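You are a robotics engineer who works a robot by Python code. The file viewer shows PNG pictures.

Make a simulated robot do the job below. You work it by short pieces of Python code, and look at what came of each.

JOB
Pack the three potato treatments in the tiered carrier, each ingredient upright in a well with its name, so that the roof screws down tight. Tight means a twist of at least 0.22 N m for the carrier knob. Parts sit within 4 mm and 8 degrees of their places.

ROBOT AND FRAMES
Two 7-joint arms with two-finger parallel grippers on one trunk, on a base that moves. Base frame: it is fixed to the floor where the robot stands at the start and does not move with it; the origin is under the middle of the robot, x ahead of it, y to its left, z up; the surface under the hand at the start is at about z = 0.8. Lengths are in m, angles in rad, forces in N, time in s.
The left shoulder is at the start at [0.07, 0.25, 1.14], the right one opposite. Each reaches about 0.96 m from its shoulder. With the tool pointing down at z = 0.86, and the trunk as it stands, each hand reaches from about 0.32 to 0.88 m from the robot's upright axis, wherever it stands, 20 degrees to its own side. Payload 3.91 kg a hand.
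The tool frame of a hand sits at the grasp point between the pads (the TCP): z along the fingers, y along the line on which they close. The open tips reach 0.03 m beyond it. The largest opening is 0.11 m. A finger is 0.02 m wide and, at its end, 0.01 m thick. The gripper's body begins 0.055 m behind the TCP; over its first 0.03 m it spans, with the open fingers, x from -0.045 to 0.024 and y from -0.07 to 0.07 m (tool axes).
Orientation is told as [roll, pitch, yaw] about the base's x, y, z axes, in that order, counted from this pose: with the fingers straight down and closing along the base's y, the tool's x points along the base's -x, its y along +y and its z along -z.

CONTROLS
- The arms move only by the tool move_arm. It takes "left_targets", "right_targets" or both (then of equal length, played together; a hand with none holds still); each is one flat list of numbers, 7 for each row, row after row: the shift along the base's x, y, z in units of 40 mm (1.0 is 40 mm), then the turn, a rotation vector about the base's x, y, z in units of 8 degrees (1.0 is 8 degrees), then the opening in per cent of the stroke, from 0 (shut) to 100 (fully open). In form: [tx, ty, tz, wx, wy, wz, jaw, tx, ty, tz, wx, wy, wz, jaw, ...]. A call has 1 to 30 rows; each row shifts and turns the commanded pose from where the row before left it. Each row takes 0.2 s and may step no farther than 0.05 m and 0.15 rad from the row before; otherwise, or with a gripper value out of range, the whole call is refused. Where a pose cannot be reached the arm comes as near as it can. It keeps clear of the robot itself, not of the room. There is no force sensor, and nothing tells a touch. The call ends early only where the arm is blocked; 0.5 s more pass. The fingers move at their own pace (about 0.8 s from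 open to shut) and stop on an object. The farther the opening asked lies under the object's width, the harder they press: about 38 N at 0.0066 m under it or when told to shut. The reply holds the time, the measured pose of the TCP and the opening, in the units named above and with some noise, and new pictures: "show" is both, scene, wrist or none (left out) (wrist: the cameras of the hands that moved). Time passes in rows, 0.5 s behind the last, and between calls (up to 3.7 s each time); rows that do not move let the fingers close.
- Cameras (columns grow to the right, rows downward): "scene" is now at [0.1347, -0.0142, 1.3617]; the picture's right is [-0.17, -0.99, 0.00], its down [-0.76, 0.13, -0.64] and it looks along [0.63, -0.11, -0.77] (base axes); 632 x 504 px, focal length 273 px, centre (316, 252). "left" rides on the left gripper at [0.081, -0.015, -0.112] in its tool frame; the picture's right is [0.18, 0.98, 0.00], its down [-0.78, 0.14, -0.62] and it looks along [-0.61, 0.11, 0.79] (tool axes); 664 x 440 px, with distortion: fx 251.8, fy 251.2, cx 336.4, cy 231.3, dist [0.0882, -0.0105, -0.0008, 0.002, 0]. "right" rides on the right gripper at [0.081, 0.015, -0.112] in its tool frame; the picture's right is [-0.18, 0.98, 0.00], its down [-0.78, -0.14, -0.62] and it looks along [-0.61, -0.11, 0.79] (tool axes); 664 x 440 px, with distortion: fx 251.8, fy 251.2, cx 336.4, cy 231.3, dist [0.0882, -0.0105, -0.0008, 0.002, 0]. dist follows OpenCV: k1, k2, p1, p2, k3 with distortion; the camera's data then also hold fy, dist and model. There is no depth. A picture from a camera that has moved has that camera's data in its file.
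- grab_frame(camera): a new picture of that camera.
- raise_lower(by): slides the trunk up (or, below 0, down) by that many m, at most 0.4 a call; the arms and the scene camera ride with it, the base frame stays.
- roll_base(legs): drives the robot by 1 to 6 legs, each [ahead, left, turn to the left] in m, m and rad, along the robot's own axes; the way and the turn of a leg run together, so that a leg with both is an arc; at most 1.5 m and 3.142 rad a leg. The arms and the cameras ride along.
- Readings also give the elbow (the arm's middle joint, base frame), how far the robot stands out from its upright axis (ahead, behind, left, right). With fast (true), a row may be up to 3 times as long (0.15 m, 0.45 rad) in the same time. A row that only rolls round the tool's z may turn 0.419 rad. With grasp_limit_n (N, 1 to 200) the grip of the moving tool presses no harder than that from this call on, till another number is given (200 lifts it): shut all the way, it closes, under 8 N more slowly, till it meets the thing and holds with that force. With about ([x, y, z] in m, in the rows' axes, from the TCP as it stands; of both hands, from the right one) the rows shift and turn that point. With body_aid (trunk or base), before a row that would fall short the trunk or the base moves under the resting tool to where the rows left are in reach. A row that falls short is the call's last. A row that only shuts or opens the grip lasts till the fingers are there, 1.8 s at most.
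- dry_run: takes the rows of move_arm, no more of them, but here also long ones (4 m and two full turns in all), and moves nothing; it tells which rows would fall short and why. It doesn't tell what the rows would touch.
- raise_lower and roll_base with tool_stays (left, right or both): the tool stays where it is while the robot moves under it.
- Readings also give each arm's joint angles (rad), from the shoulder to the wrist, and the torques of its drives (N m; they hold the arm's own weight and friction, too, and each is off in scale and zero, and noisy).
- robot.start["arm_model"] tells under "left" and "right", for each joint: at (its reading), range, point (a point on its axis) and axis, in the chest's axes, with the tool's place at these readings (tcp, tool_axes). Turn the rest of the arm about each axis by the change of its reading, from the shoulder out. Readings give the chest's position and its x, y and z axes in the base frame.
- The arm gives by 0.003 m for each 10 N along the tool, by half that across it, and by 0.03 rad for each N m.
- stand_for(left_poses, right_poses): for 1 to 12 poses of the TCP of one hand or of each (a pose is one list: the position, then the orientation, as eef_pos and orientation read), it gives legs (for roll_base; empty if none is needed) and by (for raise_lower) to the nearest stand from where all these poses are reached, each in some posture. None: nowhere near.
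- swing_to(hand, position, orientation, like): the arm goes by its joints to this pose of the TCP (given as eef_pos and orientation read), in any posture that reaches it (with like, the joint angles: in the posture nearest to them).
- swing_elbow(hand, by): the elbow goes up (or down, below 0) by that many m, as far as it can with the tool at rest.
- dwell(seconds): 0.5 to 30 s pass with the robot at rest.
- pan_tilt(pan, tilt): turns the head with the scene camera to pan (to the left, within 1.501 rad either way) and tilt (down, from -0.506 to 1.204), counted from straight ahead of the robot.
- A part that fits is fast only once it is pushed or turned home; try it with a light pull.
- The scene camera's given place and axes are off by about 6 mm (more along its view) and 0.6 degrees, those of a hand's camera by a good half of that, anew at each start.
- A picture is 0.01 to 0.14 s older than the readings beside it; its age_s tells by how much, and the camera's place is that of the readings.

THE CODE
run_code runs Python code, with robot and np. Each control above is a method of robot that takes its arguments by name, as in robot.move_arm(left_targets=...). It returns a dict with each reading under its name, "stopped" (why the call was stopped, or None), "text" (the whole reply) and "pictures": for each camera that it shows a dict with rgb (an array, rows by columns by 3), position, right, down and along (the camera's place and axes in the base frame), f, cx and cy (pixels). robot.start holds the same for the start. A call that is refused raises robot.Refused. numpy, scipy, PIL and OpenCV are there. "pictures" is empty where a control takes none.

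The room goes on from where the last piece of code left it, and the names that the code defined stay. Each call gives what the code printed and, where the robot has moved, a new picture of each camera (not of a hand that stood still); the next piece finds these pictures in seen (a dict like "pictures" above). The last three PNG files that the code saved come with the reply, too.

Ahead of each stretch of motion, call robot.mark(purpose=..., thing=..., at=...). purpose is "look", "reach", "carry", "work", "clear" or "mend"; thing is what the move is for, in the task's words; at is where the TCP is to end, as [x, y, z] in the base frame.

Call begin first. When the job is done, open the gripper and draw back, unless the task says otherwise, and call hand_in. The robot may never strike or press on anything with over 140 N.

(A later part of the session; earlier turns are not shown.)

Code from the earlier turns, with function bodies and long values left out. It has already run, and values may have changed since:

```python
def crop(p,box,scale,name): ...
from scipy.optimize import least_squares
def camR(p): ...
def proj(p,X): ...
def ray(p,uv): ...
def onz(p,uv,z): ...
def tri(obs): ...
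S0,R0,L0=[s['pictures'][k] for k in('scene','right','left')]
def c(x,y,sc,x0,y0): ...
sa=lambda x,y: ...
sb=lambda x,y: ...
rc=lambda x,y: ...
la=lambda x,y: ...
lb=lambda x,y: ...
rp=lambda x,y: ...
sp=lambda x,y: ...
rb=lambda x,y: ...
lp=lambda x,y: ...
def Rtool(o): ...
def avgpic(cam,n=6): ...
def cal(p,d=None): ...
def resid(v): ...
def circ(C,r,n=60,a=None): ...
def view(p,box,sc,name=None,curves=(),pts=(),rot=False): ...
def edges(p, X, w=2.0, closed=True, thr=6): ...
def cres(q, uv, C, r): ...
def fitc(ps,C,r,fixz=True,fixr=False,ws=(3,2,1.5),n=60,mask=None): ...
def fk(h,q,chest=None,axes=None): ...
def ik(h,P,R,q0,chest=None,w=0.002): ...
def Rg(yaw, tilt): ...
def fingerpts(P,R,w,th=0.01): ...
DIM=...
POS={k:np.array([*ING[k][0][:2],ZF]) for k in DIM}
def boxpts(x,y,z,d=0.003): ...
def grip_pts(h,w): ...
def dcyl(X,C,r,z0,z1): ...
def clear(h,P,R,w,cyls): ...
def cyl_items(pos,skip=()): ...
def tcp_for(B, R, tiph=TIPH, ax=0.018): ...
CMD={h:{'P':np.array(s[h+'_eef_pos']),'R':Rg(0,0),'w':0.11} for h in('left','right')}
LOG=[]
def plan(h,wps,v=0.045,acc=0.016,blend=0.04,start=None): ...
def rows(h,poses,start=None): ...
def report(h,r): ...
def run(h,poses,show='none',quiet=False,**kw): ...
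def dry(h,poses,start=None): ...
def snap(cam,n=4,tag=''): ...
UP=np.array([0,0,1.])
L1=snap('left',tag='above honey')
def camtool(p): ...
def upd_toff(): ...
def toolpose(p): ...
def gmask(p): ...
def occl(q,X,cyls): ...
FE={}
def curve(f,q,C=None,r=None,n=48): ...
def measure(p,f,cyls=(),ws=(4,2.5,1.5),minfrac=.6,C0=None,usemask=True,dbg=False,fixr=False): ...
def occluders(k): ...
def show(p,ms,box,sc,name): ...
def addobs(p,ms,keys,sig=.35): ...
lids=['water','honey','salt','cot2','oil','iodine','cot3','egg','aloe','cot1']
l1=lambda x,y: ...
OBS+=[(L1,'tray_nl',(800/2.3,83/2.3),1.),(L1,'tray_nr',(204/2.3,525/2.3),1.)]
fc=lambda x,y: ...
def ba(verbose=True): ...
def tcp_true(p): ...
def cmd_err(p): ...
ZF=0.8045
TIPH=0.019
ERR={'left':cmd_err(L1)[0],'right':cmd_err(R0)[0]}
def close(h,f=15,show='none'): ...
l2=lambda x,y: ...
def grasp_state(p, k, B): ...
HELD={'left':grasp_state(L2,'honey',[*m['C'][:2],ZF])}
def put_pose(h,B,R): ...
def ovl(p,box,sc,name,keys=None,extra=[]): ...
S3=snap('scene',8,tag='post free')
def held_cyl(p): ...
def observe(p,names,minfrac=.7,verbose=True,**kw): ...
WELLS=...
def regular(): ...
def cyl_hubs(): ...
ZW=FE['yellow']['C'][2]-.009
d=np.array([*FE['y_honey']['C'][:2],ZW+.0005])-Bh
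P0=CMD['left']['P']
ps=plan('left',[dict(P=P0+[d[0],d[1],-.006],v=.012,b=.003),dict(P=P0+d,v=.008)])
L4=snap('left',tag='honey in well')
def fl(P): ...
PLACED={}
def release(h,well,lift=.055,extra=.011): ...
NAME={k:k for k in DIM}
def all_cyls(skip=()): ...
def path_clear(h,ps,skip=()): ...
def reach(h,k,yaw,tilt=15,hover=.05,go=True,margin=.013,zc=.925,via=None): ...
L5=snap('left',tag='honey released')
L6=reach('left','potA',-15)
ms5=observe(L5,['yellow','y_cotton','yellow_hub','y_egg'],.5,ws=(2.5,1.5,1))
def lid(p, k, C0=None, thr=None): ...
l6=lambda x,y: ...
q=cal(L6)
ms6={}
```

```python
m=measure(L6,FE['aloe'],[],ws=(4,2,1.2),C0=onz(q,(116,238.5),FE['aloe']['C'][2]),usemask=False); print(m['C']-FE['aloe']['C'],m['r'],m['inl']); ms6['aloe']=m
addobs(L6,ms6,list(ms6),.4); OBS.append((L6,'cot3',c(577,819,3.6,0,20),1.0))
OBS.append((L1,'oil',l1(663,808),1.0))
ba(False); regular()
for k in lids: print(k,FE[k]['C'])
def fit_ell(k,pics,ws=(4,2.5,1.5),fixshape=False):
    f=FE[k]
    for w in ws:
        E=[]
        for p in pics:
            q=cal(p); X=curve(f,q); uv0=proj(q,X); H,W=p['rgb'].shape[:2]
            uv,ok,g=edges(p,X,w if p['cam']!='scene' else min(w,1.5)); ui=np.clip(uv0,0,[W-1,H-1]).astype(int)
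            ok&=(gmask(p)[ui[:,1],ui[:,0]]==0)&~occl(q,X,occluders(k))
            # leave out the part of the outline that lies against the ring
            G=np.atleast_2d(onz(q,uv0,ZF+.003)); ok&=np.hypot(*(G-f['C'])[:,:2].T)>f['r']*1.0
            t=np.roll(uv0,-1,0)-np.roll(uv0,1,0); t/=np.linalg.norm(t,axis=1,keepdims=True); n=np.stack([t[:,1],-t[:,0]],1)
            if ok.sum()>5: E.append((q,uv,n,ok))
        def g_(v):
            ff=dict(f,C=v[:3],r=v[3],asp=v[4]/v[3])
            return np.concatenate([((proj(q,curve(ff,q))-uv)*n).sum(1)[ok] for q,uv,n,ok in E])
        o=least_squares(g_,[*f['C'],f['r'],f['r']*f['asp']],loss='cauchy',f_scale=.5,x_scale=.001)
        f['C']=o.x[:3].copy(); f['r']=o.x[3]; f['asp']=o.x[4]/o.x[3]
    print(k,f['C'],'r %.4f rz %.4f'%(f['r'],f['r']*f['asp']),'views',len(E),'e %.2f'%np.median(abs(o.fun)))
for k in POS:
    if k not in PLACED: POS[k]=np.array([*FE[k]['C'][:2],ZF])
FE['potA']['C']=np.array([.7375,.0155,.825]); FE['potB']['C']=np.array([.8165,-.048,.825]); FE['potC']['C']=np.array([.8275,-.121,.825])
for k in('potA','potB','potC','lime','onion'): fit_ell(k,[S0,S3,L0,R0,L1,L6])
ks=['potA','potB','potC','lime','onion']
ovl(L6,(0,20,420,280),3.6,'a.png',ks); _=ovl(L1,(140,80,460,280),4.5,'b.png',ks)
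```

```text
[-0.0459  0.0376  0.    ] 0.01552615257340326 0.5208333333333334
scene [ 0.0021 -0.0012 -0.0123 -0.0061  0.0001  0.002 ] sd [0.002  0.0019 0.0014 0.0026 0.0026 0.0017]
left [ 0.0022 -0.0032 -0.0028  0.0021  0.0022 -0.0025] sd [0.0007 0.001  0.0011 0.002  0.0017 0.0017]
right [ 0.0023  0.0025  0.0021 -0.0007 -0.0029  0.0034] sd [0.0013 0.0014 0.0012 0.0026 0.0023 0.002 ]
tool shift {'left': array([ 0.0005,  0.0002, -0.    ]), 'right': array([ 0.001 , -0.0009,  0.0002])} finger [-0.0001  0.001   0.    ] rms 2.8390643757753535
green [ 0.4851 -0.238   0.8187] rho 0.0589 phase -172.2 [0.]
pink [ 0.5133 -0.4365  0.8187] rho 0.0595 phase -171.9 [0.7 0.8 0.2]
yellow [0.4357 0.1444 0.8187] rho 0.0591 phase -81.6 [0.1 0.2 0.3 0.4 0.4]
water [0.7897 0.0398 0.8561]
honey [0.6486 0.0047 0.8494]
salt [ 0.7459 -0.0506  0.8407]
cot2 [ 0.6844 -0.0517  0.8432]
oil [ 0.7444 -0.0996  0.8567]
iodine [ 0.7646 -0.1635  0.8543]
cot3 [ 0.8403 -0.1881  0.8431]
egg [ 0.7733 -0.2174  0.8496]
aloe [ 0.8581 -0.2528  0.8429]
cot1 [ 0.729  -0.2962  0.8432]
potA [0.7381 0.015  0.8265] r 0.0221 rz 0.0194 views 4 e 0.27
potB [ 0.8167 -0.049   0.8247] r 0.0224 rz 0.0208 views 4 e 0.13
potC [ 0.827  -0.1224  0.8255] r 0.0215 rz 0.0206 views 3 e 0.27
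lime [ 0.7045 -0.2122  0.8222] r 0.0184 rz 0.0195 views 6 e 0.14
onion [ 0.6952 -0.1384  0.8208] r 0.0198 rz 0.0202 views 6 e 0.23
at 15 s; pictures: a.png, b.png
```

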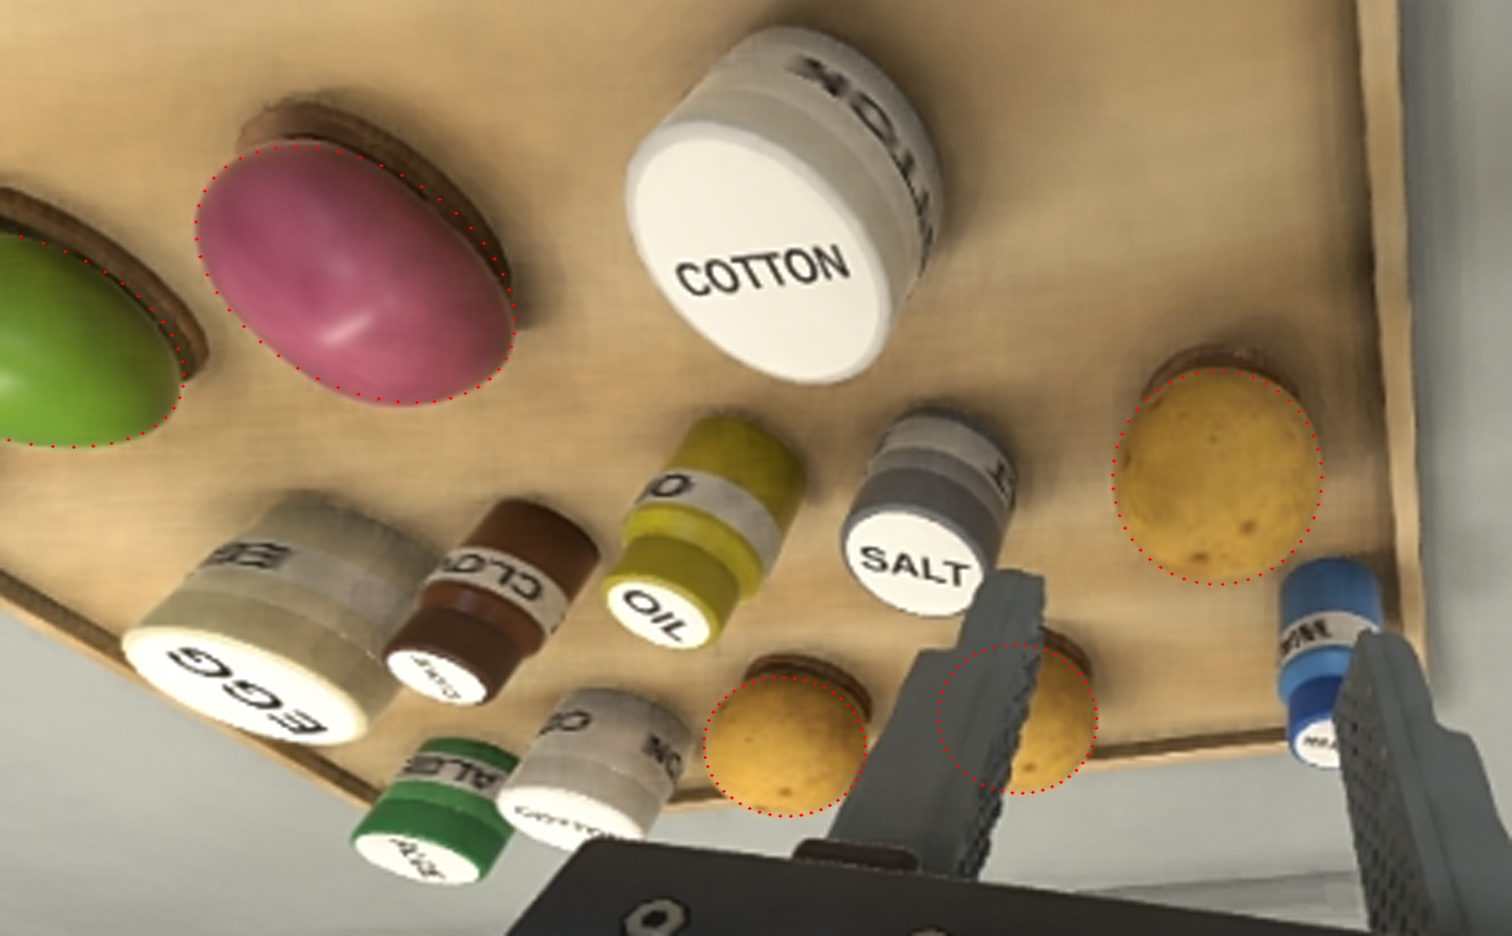

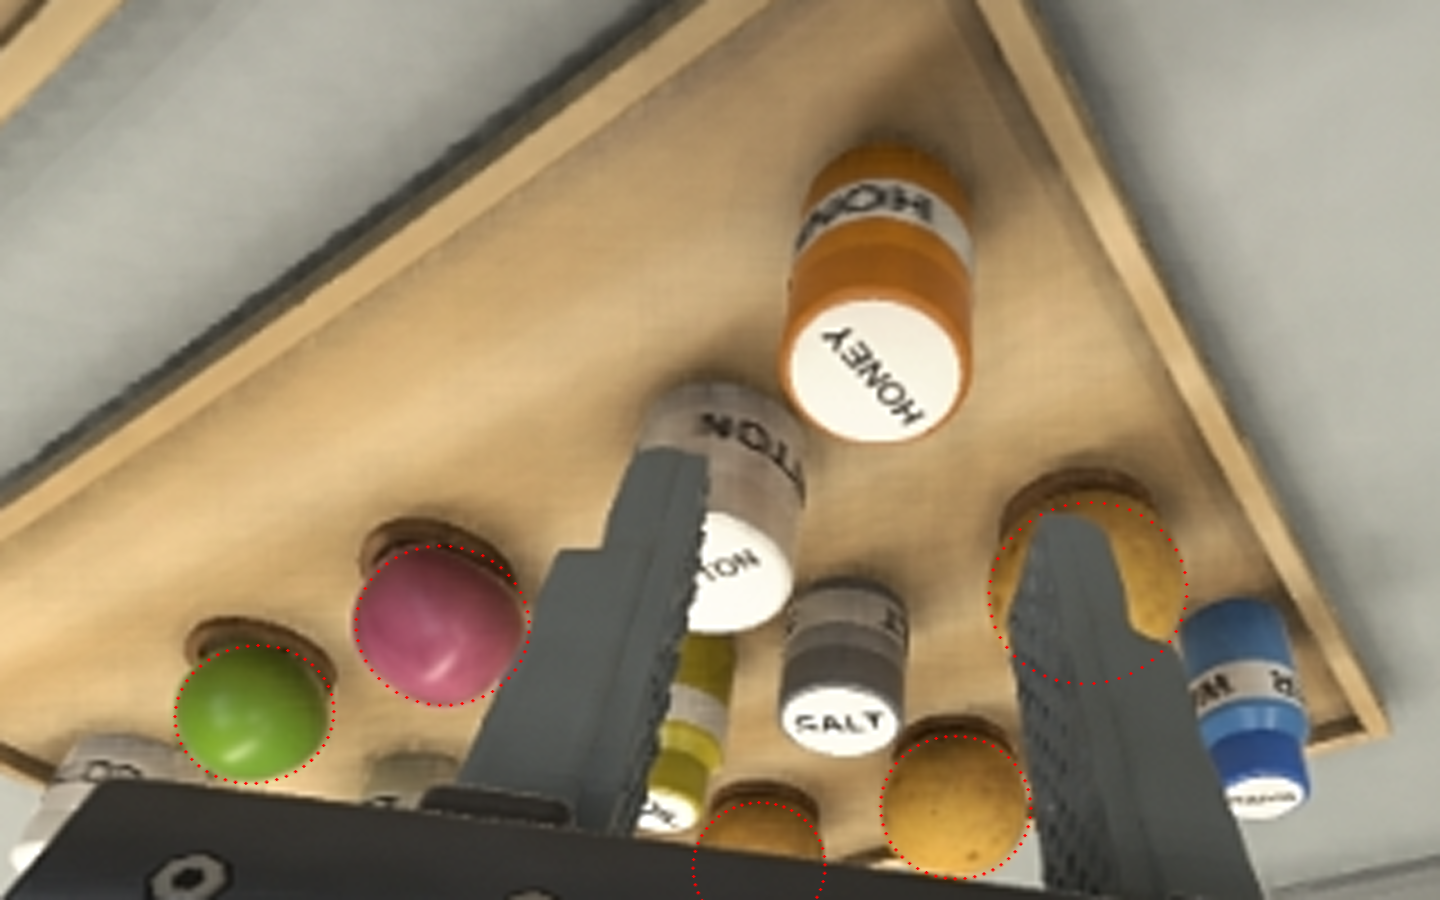

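```python
OBS=[o for o in OBS if not(o[0] is L6 and o[1]=='aloe')]
m=measure(L6,FE['aloe'],[],ws=(3,2,1.2),C0=onz(cal(L6),c(417,858,3.6,0,20),FE['aloe']['C'][2]),usemask=False); print(m['C']-FE['aloe']['C'],m['r'],m['inl'])
OBS.append((L6,'aloe',m['uv'],.5))
ba(False); regular()
for k in lids: print(k,FE[k]['C'])
for k in('potA','potB','potC','lime','onion'): fit_ell(k,[S0,S3,L0,R0,L1,L6])
for k in POS:
    if k not in PLACED: POS[k]=np.array([*FE[k]['C'][:2],ZF])
print([ (k,np.round(proj(cal(p),FE[k]['C'])[0]-uv,1)) for p,k,uv,sg in OBS if np.linalg.norm(proj(cal(p),FE[k]['C'])[0]-uv)>1.0])
```

```text
[0.0029 0.0006 0.    ] 0.015516990497640493 0.9583333333333334
scene [ 0.0017 -0.0003 -0.0121 -0.0046  0.0005  0.0015] sd [0.002  0.0018 0.0014 0.0025 0.0026 0.0017]
left [ 0.002  -0.0031 -0.0029  0.0022  0.0027 -0.0029] sd [0.0007 0.001  0.0011 0.002  0.0017 0.0017]
right [ 0.0024  0.0026  0.0021 -0.0009 -0.0029  0.0028] sd [0.0013 0.0014 0.0012 0.0026 0.0023 0.002 ]
tool shift {'left': array([ 0.0004,  0.0002, -0.0001]), 'right': array([ 0.0008, -0.0008,  0.0002])} finger [-0.0001  0.001  -0.    ] rms 0.3887217247117438
green [ 0.4854 -0.238   0.8187] rho 0.0590 phase -172.2 [0.]
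pink [ 0.5137 -0.4366  0.8187] rho 0.0595 phase -171.9 [0.7 0.8 0.2]
yellow [0.4358 0.1443 0.8188] rho 0.0591 phase -81.6 [0.1 0.2 0.3 0.4 0.4]
water [0.7902 0.0398 0.8561]
honey [0.6485 0.0048 0.8497]
salt [ 0.7457 -0.0505  0.841 ]
cot2 [ 0.6842 -0.0516  0.8437]
oil [ 0.7442 -0.0995  0.857 ]
iodine [ 0.7644 -0.1631  0.8547]
cot3 [ 0.8404 -0.1879  0.8436]
egg [ 0.7731 -0.217   0.8499]
aloe [ 0.8625 -0.254   0.8423]
cot1 [ 0.7291 -0.2961  0.8436]
potA [0.7379 0.015  0.8272] r 0.0220 rz 0.0190 views 4 e 0.28
potB [ 0.8163 -0.0488  0.8251] r 0.0223 rz 0.0210 views 4 e 0.13
potC [ 0.8274 -0.1223  0.8258] r 0.0218 rz 0.0203 views 3 e 0.22
lime [ 0.7045 -0.212   0.8224] r 0.0183 rz 0.0196 views 6 e 0.13
onion [ 0.6951 -0.1383  0.8212] r 0.0198 rz 0.0201 views 6 e 0.23
[('tray_nl', array([-0.3, -1.2])), ('y_cotton', array([-0.6,  1.1])), ('cot3', array([-0.7,  1.2])), ('oil', array([-0.2,  1.3]))]
at 15 s; pictures: none, as the robot has not moved
```

```python
ZF=0.8048; ZW=0.8097
for k in lids:
    if k not in PLACED: DIM[k]=(DIM[k][0],FE[k]['C'][2]-ZF); POS[k][2]=ZF
for k in('potA','potB','potC'): DIM[k]=(.0215,.043)
DIM['lime']=(.0182,.038); DIM['onion']=(.0195,.038)
for k in('cot1','cot2','cot3'): DIM[k]=(.0187,DIM[k][1])
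for k in POS:
    if k not in PLACED: POS[k][2]=ZF
ROUND=('potA','potB','potC','lime','onion')
def grasp(h,k,f=15,tiph=None):
    R=CMD[h]['R']
    if k in ROUND: P=tcp_for(POS[k],R,tiph or .0145,.0235)
    else: P=tcp_for(POS[k],R,tiph or TIPH,.018)
    print('clearance',clear(h,P,R,CMD[h]['w'],all_cyls([k])))
    P=P-ERR[h]; P0=CMD[h]['P']
    ps=plan(h,[dict(P=np.array([P[0],P[1],P0[2]-.018]),v=.025,b=.008),dict(P=P,v=.025)])
    run(h,ps+[dict(ps[-1]),dict(ps[-1],w=0.0)],grasp_limit_n=f)
    return held(h,k)
def held(h,k):
    p=snap(h,tag=k+' held'); e=cmd_err(p); ERR[h]=e[0]; print('err',e)
    f=FE[k]; Pt,Rt=tcp_true(p)
    m=measure(p,f,[],usemask=False,ws=(4,2,1.2),minfrac=.5) if k not in ROUND else None
    C=f['C'].copy()
    if m is not None: C=m['C']; print('in hand d mm',np.round((C-f['C'])*1000,1),'r %.4f inl %.2f'%(m['r'],m['inl']))
    print('tool y offset mm',round((Rt.T@(C-Pt))[1]*1000,1))
    if m is None: C=C-Rt[:,1]*(Rt.T@(C-Pt))[1]
    HELD[h]=grasp_state(p,k,[C[0],C[1],ZF]); HELD[h]['c']=Rt.T@(C-Pt); POS.pop(k,None)
    view(p,(220,100,460,290),4,'a.png',[curve(f,cal(p),C,m['r'] if m else None)])
    return p
L7=grasp('left','potA')
```

```text
clearance (np.float64(0.011769179517392977), 'salt')
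left t 17.1 stopped None P [0.7306 0.0182 0.8467] dP mm [-2.6  1.5  0.5] dR [ 0.0006  0.0059 -0.0005] w 0.0422 
   q [1.33, 0.234, -1.457, 1.208, 1.159, -1.342, 0.726] elb [0.4531, 0.3227, 1.0492] chest [0.0059, -0.0014, 1.1416] base [0.0018, -0.0006, -0.002]
err (array([-0.0017,  0.0006,  0.0017]), array([0.0016, 0.0029, 0.001 ]))
tool y offset mm -0.6
at 17 s; pictures: scene, left, a.png
```

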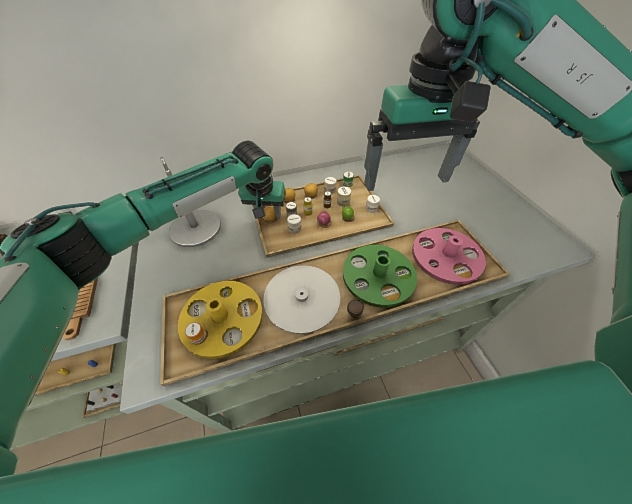

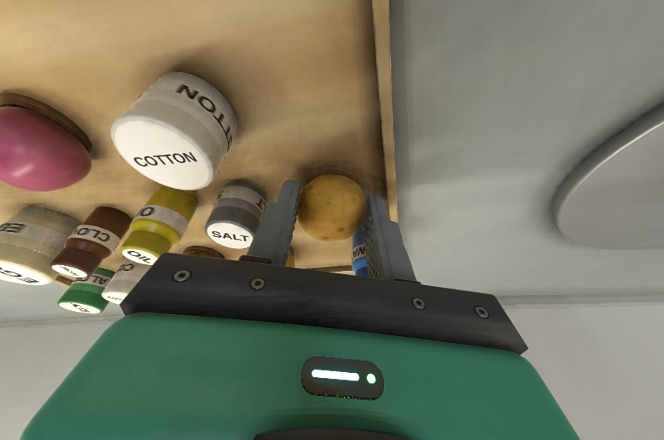

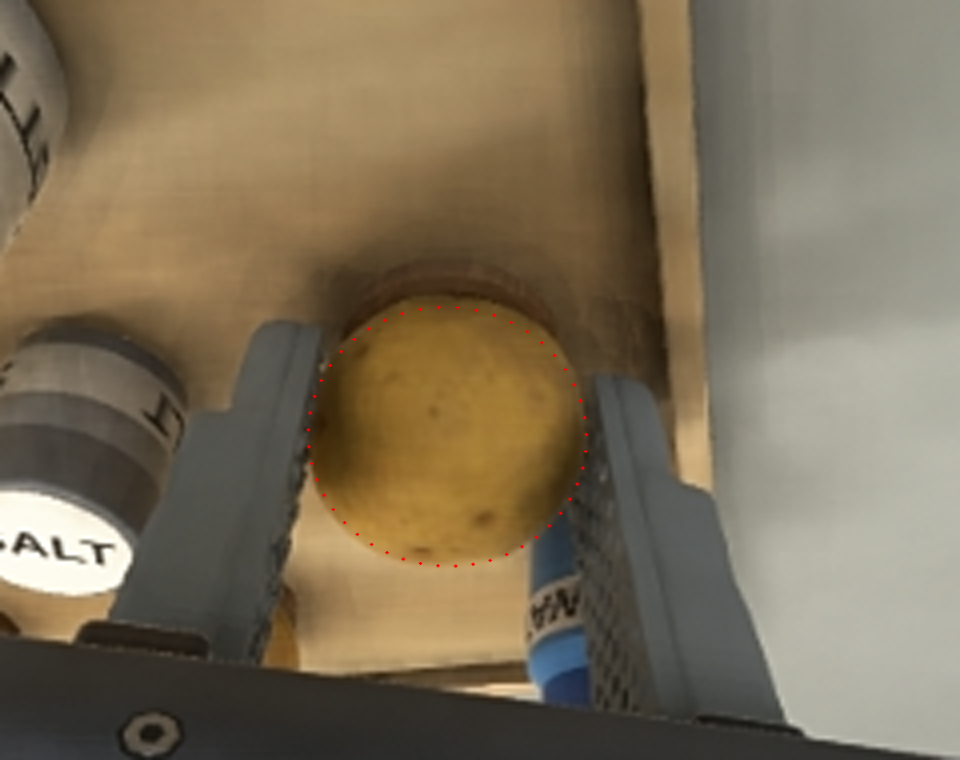

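```python
def carry(h,well,yaw,tilt=15,hover=.02,zc=None,via=None,go=True):
    k=HELD[h]['k']; R=Rg(yaw,tilt); B=np.array([*FE[well]['C'][:2],ZW]); Pp=put_pose(h,B,R); P0=CMD[h]['P']
    lift=.083
    wps=[dict(P=P0+UP*lift,b=.03)]+(via or [])+[dict(P=np.array([Pp[0],Pp[1],P0[2]+lift]),R=R,b=.02),dict(P=Pp+UP*hover,v=.03)]
    ps=plan(h,wps); w=LOG[-1][2][h+'_gripper_width']; cy=all_cyls()
    # clearance of the load along the way
    dm=1
    for a,b in zip([CMD[h]]+ps[:-1],ps):
        for t in (.33,.66,1):
            Bk=a['P']*(1-t)+b['P']*t+ERR[h]+b['R']@HELD[h]['b']; X=circ(Bk,DIM[k][0],24)
            dm=min(dm,min(dcyl(X,*c_) for c_ in cy.values()))
    print('put clearance',clear(h,Pp+ERR[h],R,w+.011,cy),'load on way %.4f'%dm,'hand on way',path_clear(h,[dict(p,w=w) for p in ps]))
    t=robot.dry_run(**{h+'_targets':rows(h,ps+[dict(P=Pp,R=R,w=0)])})['text']; print(len(ps),t)
    if not go or 'every row is in reach' not in t: return None
    robot.mark(purpose='carry',thing=NAME[k],at=fl(Pp+ERR[h])); run(h,ps)
    p=snap(h,tag=k+' over well'); e=cmd_err(p); print('err',e); ERR[h]=e[0]; return p
L8=carry('left','y_potato',-65)
Pt,Rt=tcp_true(L8); f=dict(FE['potA'],C=Pt+Rt@HELD['left']['c'])
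_=ovl(L8,(160,60,500,290),4.4,'a.png',['yellow']+WELLS['yellow']+['yellow_hub','roof_hub'],[curve(f,cal(L8))])
```

```text
put clearance (np.float64(0.018723012302432087), 'yellow_hub') load on way 0.0212 hand on way (np.float64(0.018279440490142275), 'salt')
13 every row is in reach
left t 20.8 stopped None P [0.4418 0.0927 0.8732] dP mm [-1.4  1.1  2.1] dR [-0.0011 -0.0005  0.0035] w 0.0421 
   q [1.26, 0.738, -1.487, 2.238, 1.216, -1.367, 0.36] elb [0.3648, 0.5035, 1.0493] chest [0.0041, -0.0014, 1.141] base [0.0018, -0.0006, -0.002]
err (array([-0.002 ,  0.0015,  0.0019]), array([-0.0001, -0.0019,  0.0031]))
at 21 s; pictures: scene, left, a.png
```

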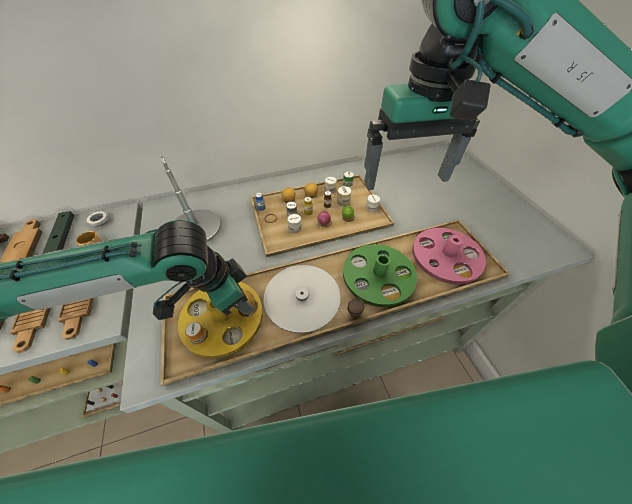

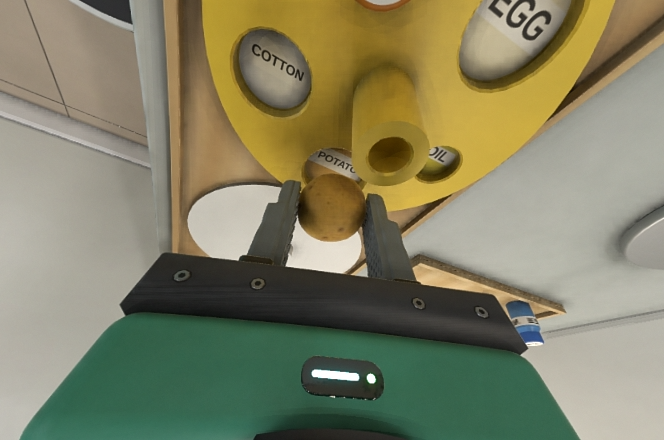

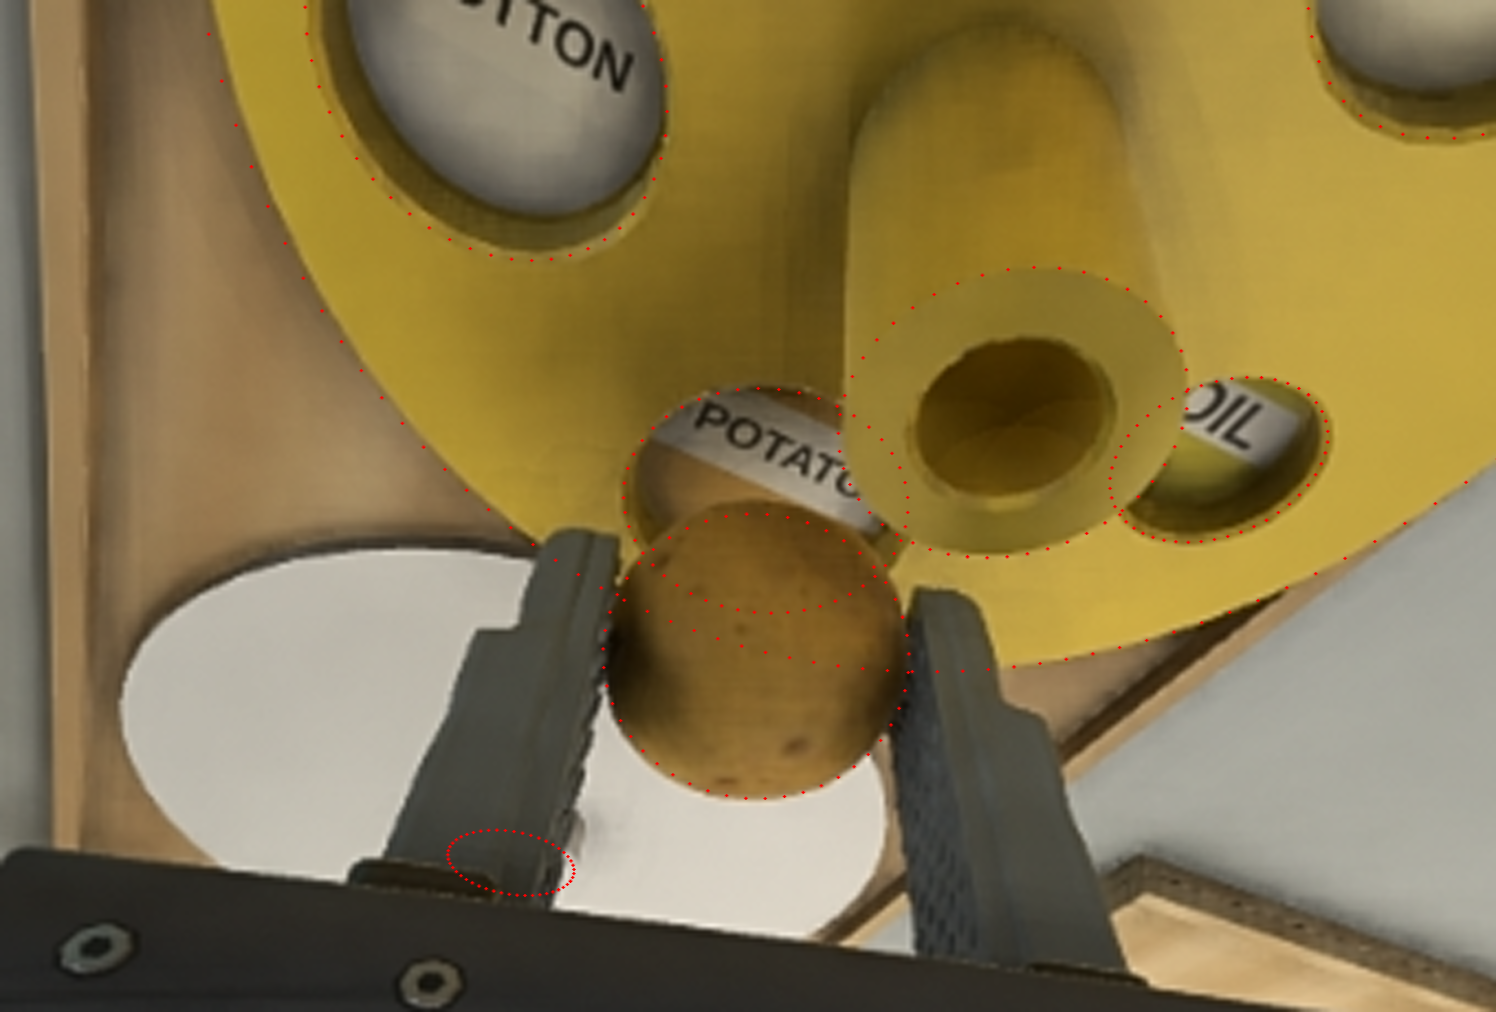

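```python
def fit_round(k,pics,C0,r0,rz0,ws=(3,2,1.2),prior=.0015):
    f=dict(FE[k],C=np.array(C0,float),r=r0,asp=rz0/r0)
    for w in ws:
        E=[]
        for p,um in pics:
            q=cal(p); X=curve(f,q); uv0=proj(q,X); H,W=p['rgb'].shape[:2]
            uv,ok,g=edges(p,X,w); ui=np.clip(uv0,0,[W-1,H-1]).astype(int)
            if um: ok&=(gmask(p)[ui[:,1],ui[:,0]]==0)&~occl(q,X,occluders(k))
            t=np.roll(uv0,-1,0)-np.roll(uv0,1,0); t/=np.linalg.norm(t,axis=1,keepdims=True); n=np.stack([t[:,1],-t[:,0]],1)
            if ok.sum()>5: E.append((q,uv,n,ok))
        def g_(v):
            ff=dict(f,C=v[:3],r=v[3],asp=v[4]/v[3])
            return np.concatenate([((proj(q,curve(ff,q))-uv)*n).sum(1)[ok] for q,uv,n,ok in E]+[[(v[3]-r0)/prior,(v[4]-rz0)/prior]])
        o=least_squares(g_,[*f['C'],f['r'],f['r']*f['asp']],loss='cauchy',f_scale=.5,x_scale=.001)
        f['C']=o.x[:3].copy(); f['r']=o.x[3]; f['asp']=o.x[4]/o.x[3]
    print(k,f['C'],'r %.4f rz %.4f'%(f['r'],f['r']*f['asp']),'views',len(E),'e %.2f'%np.median(abs(o.fun))); return f
def aspose(p,p0):
    q=dict(p); q.update({k:p0[k] for k in('position','right','down','along')}); return q
f=fit_round('potA',[(L6,True),(L7,False),(aspose(L8,L7),False)],[.7379,.015,.8258],.0215,.0215)
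view(L6,(290,105,390,195),7,'a.png',[curve(f,cal(L6))]); view(aspose(L8,L7),(280,160,380,255),7,'b.png',[curve(f,cal(L7))])
ms8=observe(L8,['y_cotton','yellow_hub','y_oil','y_egg','yellow'],.4,ws=(2,1.5,1))
```

```text
potA [0.738  0.0154 0.8259] r 0.0220 rz 0.0214 views 3 e 0.36
  y_cotton   d mm [-0.2  0.7] r 0.0202 (0.0204) e 0.32 inl 0.73
  yellow_hub d mm [0.  0.2] r 0.0163 (0.0165) e 0.10 inl 0.81
  y_oil      d mm [-0.7  0.5] r 0.0143 (0.0152) e 0.10 inl 0.65
  y_egg      d mm [ 0.6 -0.1] r 0.0229 (0.0226) e 0.16 inl 0.48
  yellow     d mm [0.6 0.2] r 0.0897 (0.0904) e 0.12 inl 0.46
at 21 s; pictures: a.png, b.png
```

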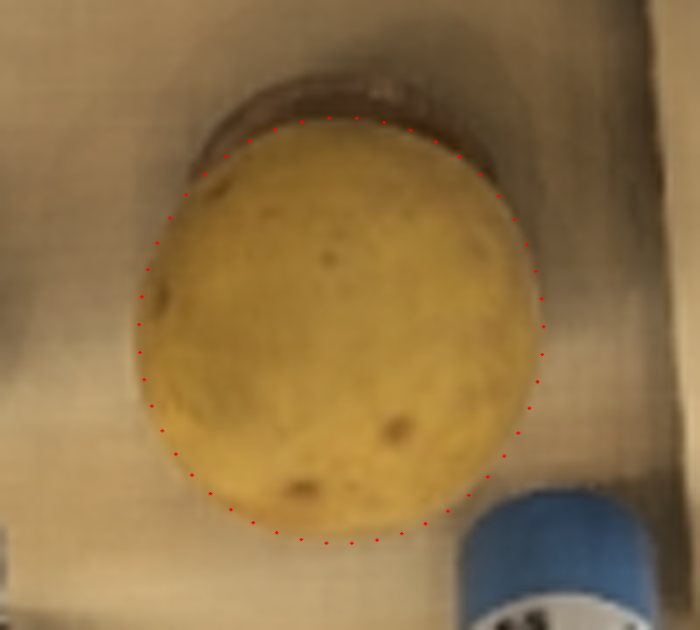

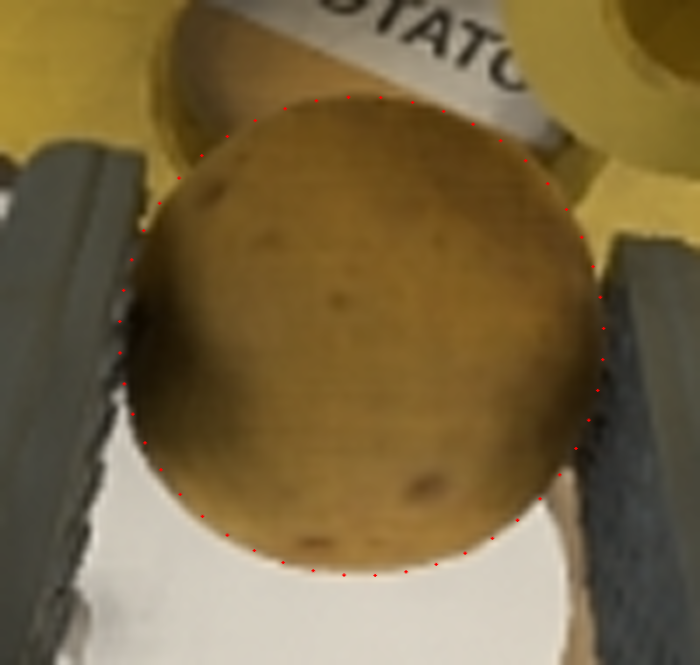

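```python
addobs(L8,ms8,['yellow_hub'],.5); addobs(L8,ms8,['y_cotton','y_oil','y_egg','yellow'],1.2)
HELD['left']=dict(grasp_state(L7,'potA',[*f['C'][:2],ZF]),c=HELD['left']['c'])
def lower(h,well,p,gap=.0002):
    Pt,Rt=tcp_true(p); Bh=Pt+Rt@HELD[h]['b']; d=np.array([*FE[well]['C'][:2],ZW+gap])-Bh; print('move mm',np.round(d*1000,1))
    P0=CMD[h]['P']
    run(h,plan(h,[dict(P=P0+[d[0],d[1],-.006],v=.012,b=.003),dict(P=P0+d,v=.008)]))
    p=snap(h,tag=HELD[h]['k']+' in well'); Pt,Rt=tcp_true(p); print('base vs well mm',np.round((Pt+Rt@HELD[h]['b']-[*FE[well]['C'][:2],ZW])*1000,1)); return p
L9=lower('left','y_potato',L8)
release('left','y_potato'); L10=snap('left',tag='potA released')
ovl(L9,(220,100,460,290),4,'a.png',['y_potato']); _=ovl(L10,(220,70,460,260),4,'b.png',['y_potato'],[curve(dict(f,C=np.array([*FE['y_potato']['C'][:2],ZW+.0211])),cal(L10))])
```

```text
move mm [  0.3  -0.8 -20. ]
left t 21.7 stopped None P [0.4424 0.0926 0.8521] dP mm [-1.1  1.8  1. ] dR [-0.0012 -0.0027  0.003 ] w 0.0421 
   q [1.223, 0.735, -1.508, 2.218, 1.169, -1.342, 0.353] elb [0.3613, 0.5017, 1.035] chest [0.004, -0.0013, 1.141] base [0.0018, -0.0006, -0.002]
base vs well mm [-0.2 -0.4  0.5]
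at 23 s; pictures: scene, left, a.png, b.png
```

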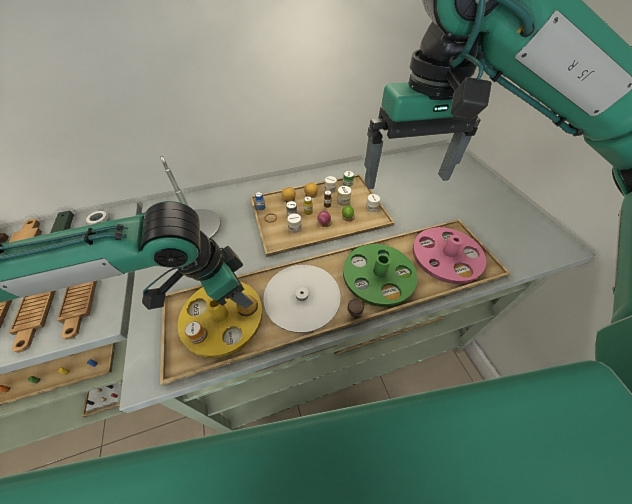

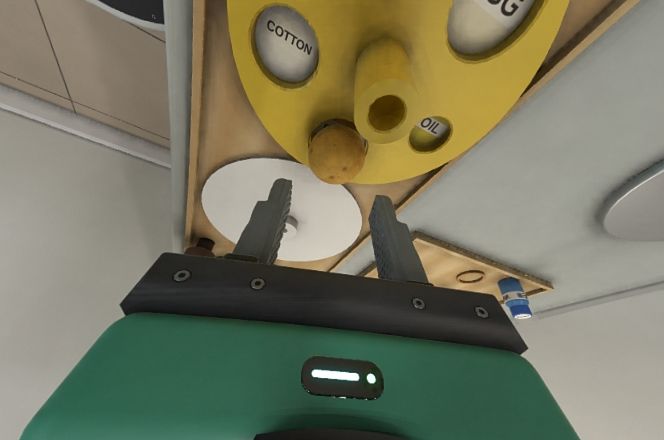

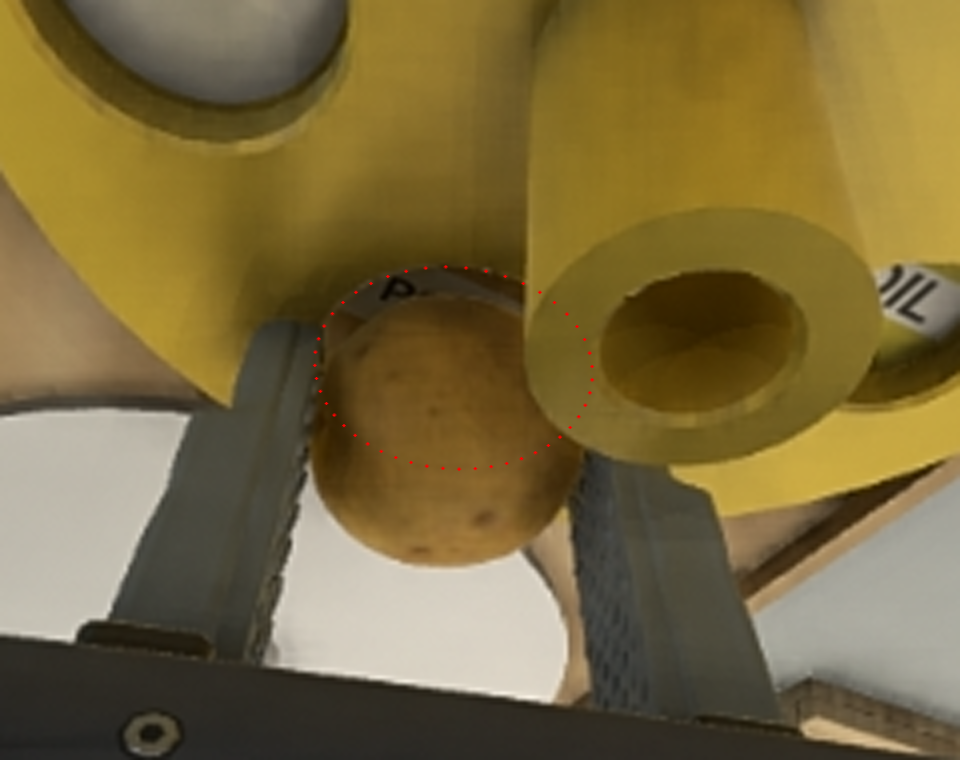

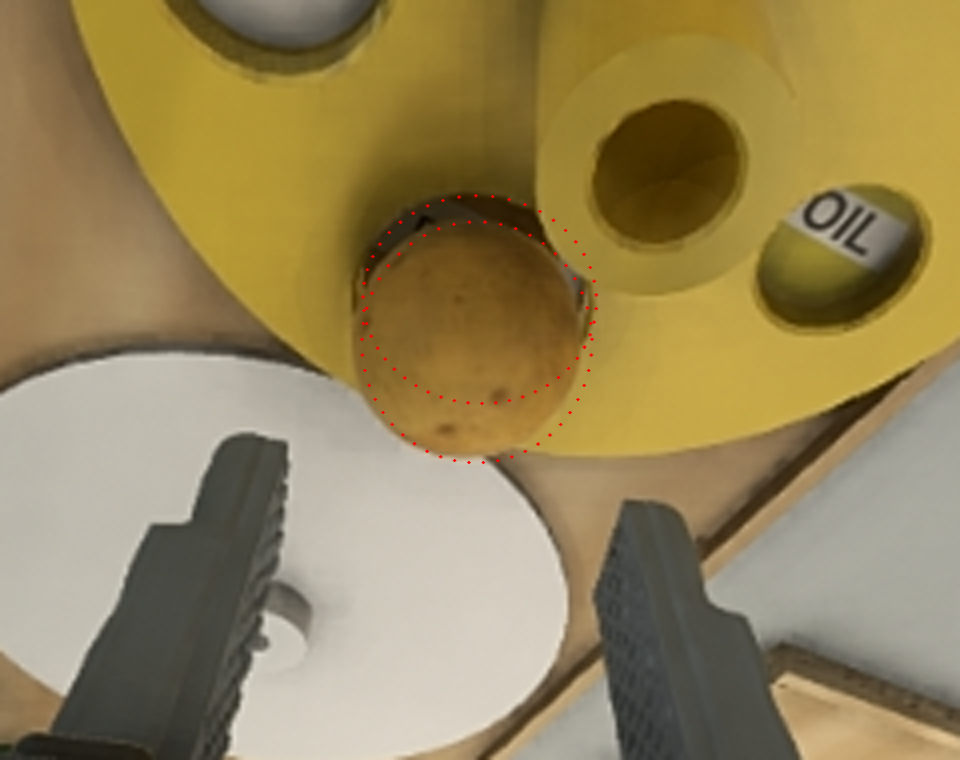

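```python
def pick(h,k,yaw,tilt=15,margin=.013,zc=.925,via=None,f=15,tiph=None,go=True):
    R=Rg(yaw,tilt); w=2*DIM[k][0]+margin
    Pt=tcp_for(POS[k],R,tiph or .0145,.0235) if k in ROUND else tcp_for(POS[k],R,tiph or TIPH,.018)
    P=Pt-ERR[h]; P0=CMD[h]['P']; wps=[]
    if P0[2]<zc-.002: wps.append(dict(P=np.array([*(P0[:2]+.12*(P[:2]-P0[:2])),zc]),b=.02))
    if via is not None: wps+=via
    wps+=[dict(P=np.array([P[0],P[1],zc]),R=R,w=w,b=.025),dict(P=P+UP*.045,v=.03,b=0),dict(P=P,v=.022)]
    ps=plan(h,wps); pc=path_clear(h,ps,[k])
    print('grasp clearance',clear(h,Pt,R,w,all_cyls([k])),'path',pc)
    t=robot.dry_run(**{h+'_targets':rows(h,ps)})['text']; print(len(ps),t)
    if not go or 'every row is in reach' not in t or pc[0]<.003: return None
    robot.mark(purpose='reach',thing=NAME[k],at=fl(Pt))
    run(h,ps+[dict(ps[-1]),dict(ps[-1],w=0.0)],grasp_limit_n=f)
    return held(h,k)
FE['cot2']['r']=FE['cot1']['r']=FE['cot3']['r']=.018
L11=pick('left','cot2',0)
```

```text
grasp clearance (np.float64(0.027989821483010782), 'onion') path (np.float64(0.027989821483010782), 'onion')
15 every row is in reach
left t 28.4 stopped None P [ 0.6797 -0.0519  0.85  ] dP mm [-1.8  1.2 -0.9] dR [0.001  0.0018 0.0023] w 0.0369 
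   q [1.335, 0.122, -1.487, 1.286, 1.089, -1.454, 1.175] elb [0.4588, 0.2789, 1.0481] chest [0.0054, -0.0005, 1.139] base [0.0018, -0.0006, -0.002]
err (array([-0.0022,  0.0018,  0.0008]), array([0.0015, 0.0017, 0.003 ]))
in hand d mm [0.7 0.2 0. ] r 0.0186 inl 0.67
tool y offset mm -0.1
at 28 s; pictures: scene, left, a.png
```

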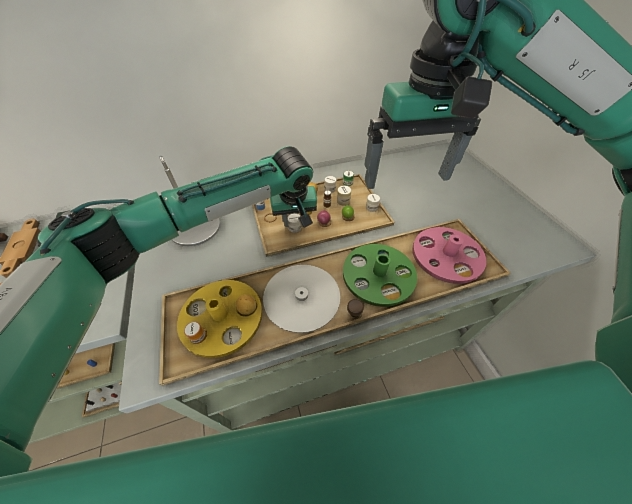

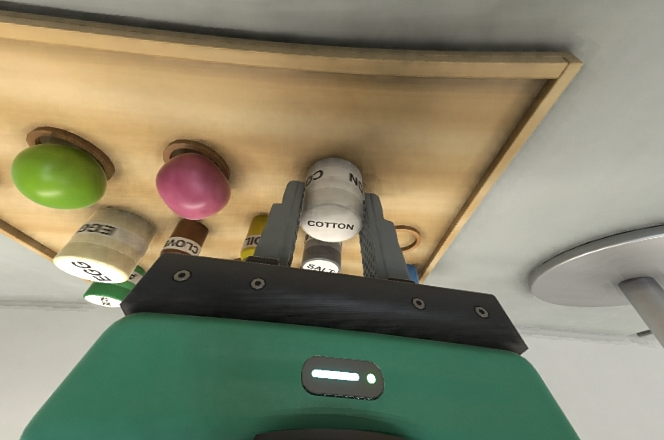

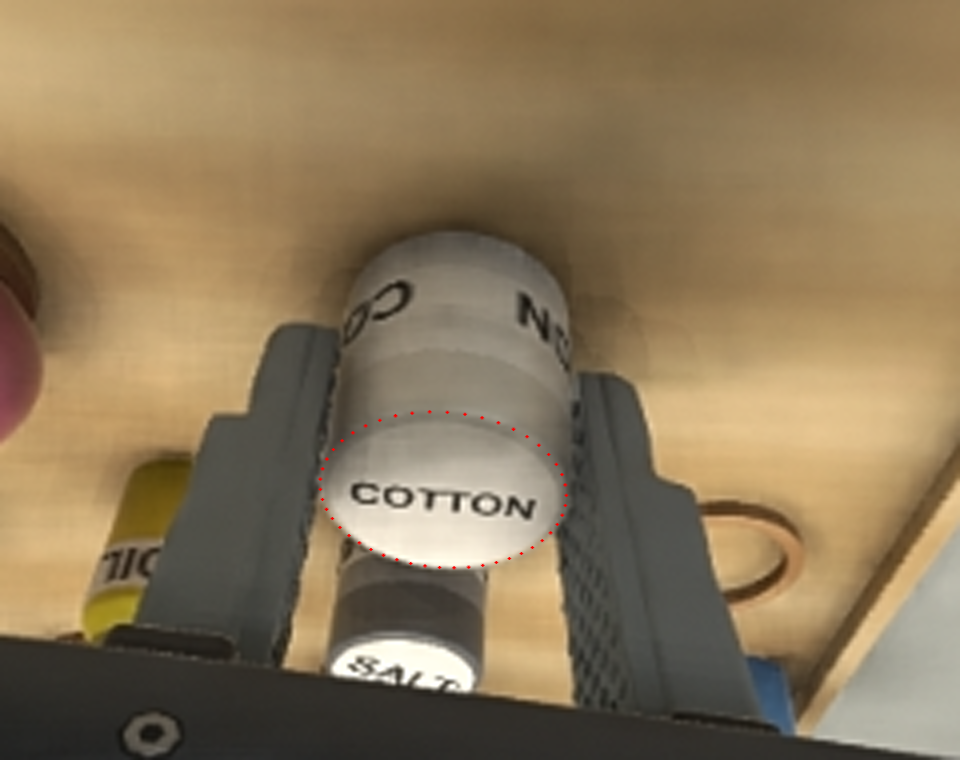

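```python
def check(p,tier,h=None):
    ms=observe(p,[tier,tier+'_hub']+[w for w in WELLS[tier] if w not in PLACED.values()],.4,ws=(2,1.5,1))
    ex=[]
    h=p['cam']
    if HELD.get(h):
        k=HELD[h]['k']; Pt,Rt=tcp_true(p); ex=[curve(dict(FE[k],C=Pt+Rt@HELD[h]['c']),cal(p))]
    ovl(p,(160,40,500,290),4,'a.png',[tier,tier+'_hub']+WELLS[tier],ex); return ms
L12=carry('left','y_cotton',28)
if L12: ms=check(L12,'yellow')
```

```text
put clearance (np.float64(0.014261942015238414), 'potA') load on way 0.0221 hand on way (np.float64(0.018019197024649526), 'potA')
14 every row is in reach
left t 32.3 stopped None P [0.3794 0.1148 0.8781] dP mm [-0.6  1.   2.3] dR [ 0.0018  0.0007 -0.0012] w 0.0369 
   q [1.407, 0.583, -1.674, 2.409, 1.141, -1.726, 2.311] elb [0.4087, 0.4528, 1.0765] chest [0.0044, -0.0007, 1.134] base [0.0018, -0.0006, -0.002]
err (array([-0.0019,  0.0022,  0.0021]), array([ 0.0023,  0.0004, -0.0009]))
  yellow     d mm [-0.2  0.5] r 0.0898 (0.0904) e 0.12 inl 0.53
  y_cotton   d mm [0.3 0.7] r 0.0210 (0.0204) e 0.18 inl 0.44
at 32 s; pictures: scene, left, a.png
```

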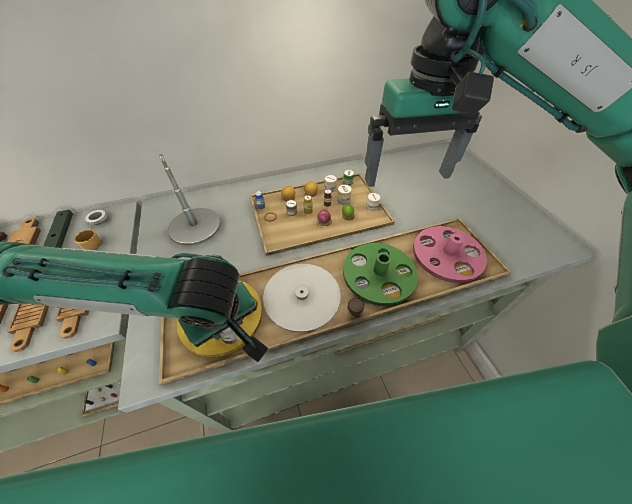

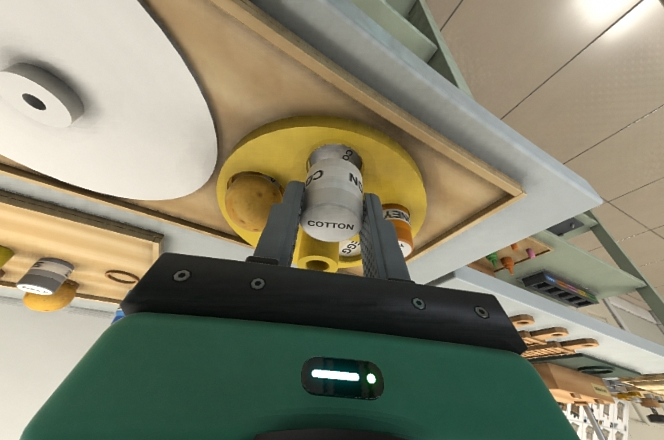

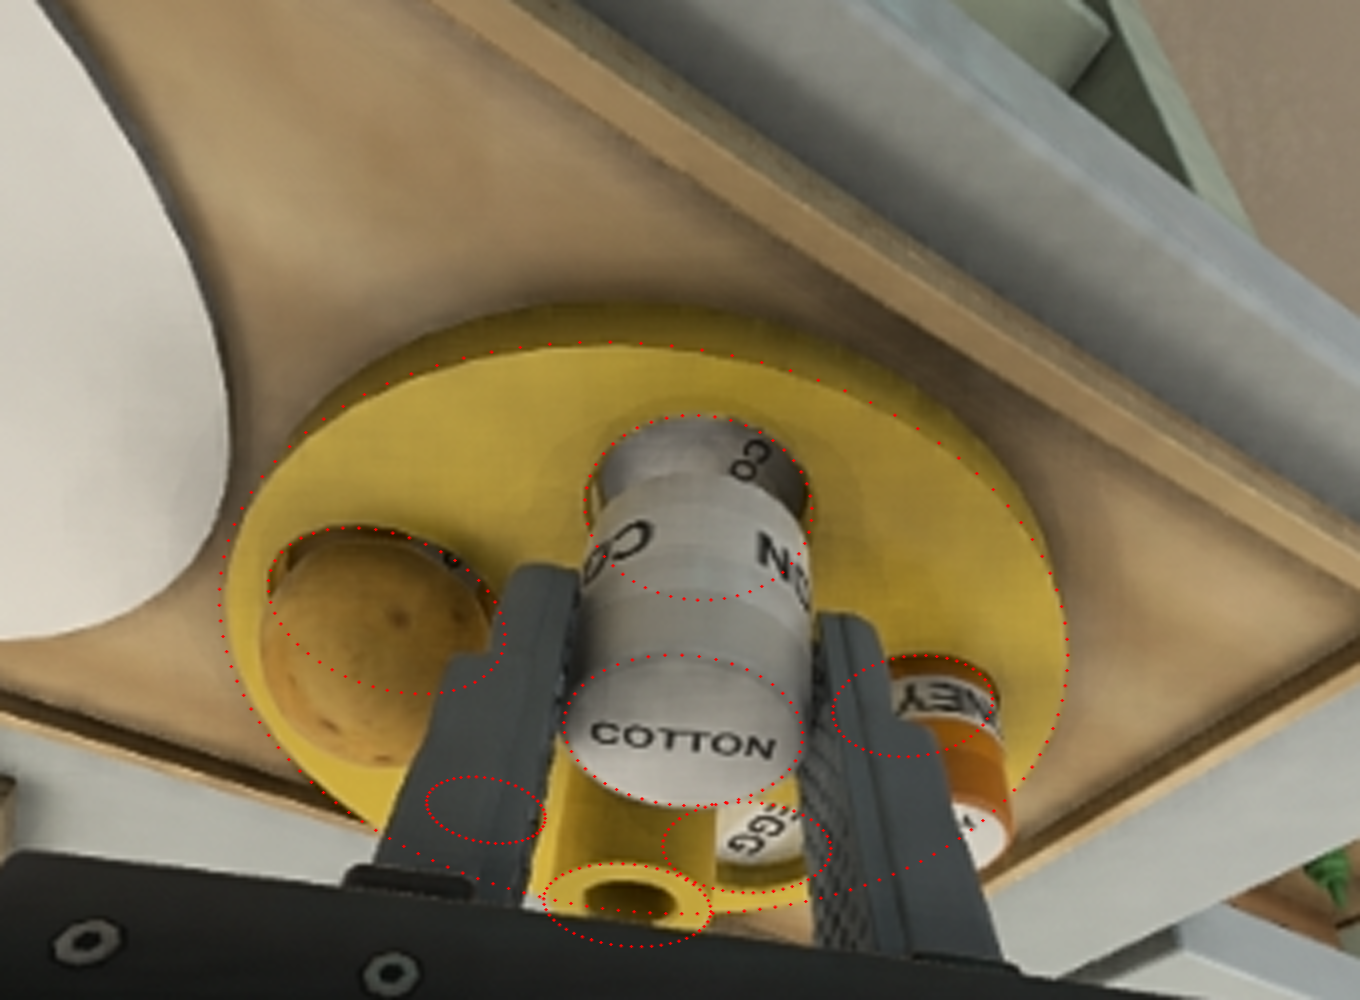

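```python
addobs(L12,ms,['yellow'],.5); m=observe(L12,['roof_hub'],.6); addobs(L12,m,['roof_hub'],.5)
for k in('yellow','green','pink'): FE[k]['r']=.09
L13=lower('left','y_cotton',L12)
release('left','y_cotton'); L14=snap('left',tag='cot2 released')
def lidcheck(p,k,name='b.png'):
    f=dict(FE[k],C=POS[k]+UP*(FE[k]['C'][2]-ZF))
    if k not in ROUND:
        m=measure(p,f,[],usemask=False,ws=(4,2,1.2),minfrac=.5)
        if m: print(k,'lid vs expected mm',np.round((m['C']-f['C'])*1000,1),'r %.4f inl %.2f'%(m['r'],m['inl']))
    ovl(p,(200,50,480,290),4,name,[PLACED[k]],[curve(f,cal(p))])
lidcheck(L14,'cot2')
for y in(-60,-50,-40): print(y); pick('left','oil',y,go=False,margin=.012)
```

```text
roof_hub   d mm [-0.9  1.2] r 0.0148 (0.0150) e 0.10 inl 0.60
move mm [ -0.3  -0.5 -21.1]
left t 33.3 stopped None P [0.379  0.1152 0.857 ] dP mm [-0.8  1.9  2.3] dR [ 0.0018  0.0007 -0.0012] w 0.0369 
   q [1.368, 0.583, -1.709, 2.391, 1.079, -1.707, 2.307] elb [0.4045, 0.4556, 1.0634] chest [0.0045, -0.0007, 1.134] base [0.0018, -0.0006, -0.002]
base vs well mm [ 2.5 -0.3  0.3]
cot2 lid vs expected mm [ 0.6 -0.8  0. ] r 0.0175 inl 0.75
-60
grasp clearance (np.float64(0.010745221355983707), 'onion') path (np.float64(0.010745221355983707), 'onion')
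18 every row is in reach
-50
grasp clearance (np.float64(0.008427746703320558), 'salt') path (np.float64(0.008427746703320558), 'salt')
17 every row is in reach
-40
grasp clearance (np.float64(0.003774779285260966), 'salt') path (np.float64(0.003774779285260966), 'salt')
16 every row is in reach
at 36 s; pictures: scene, left, b.png
```

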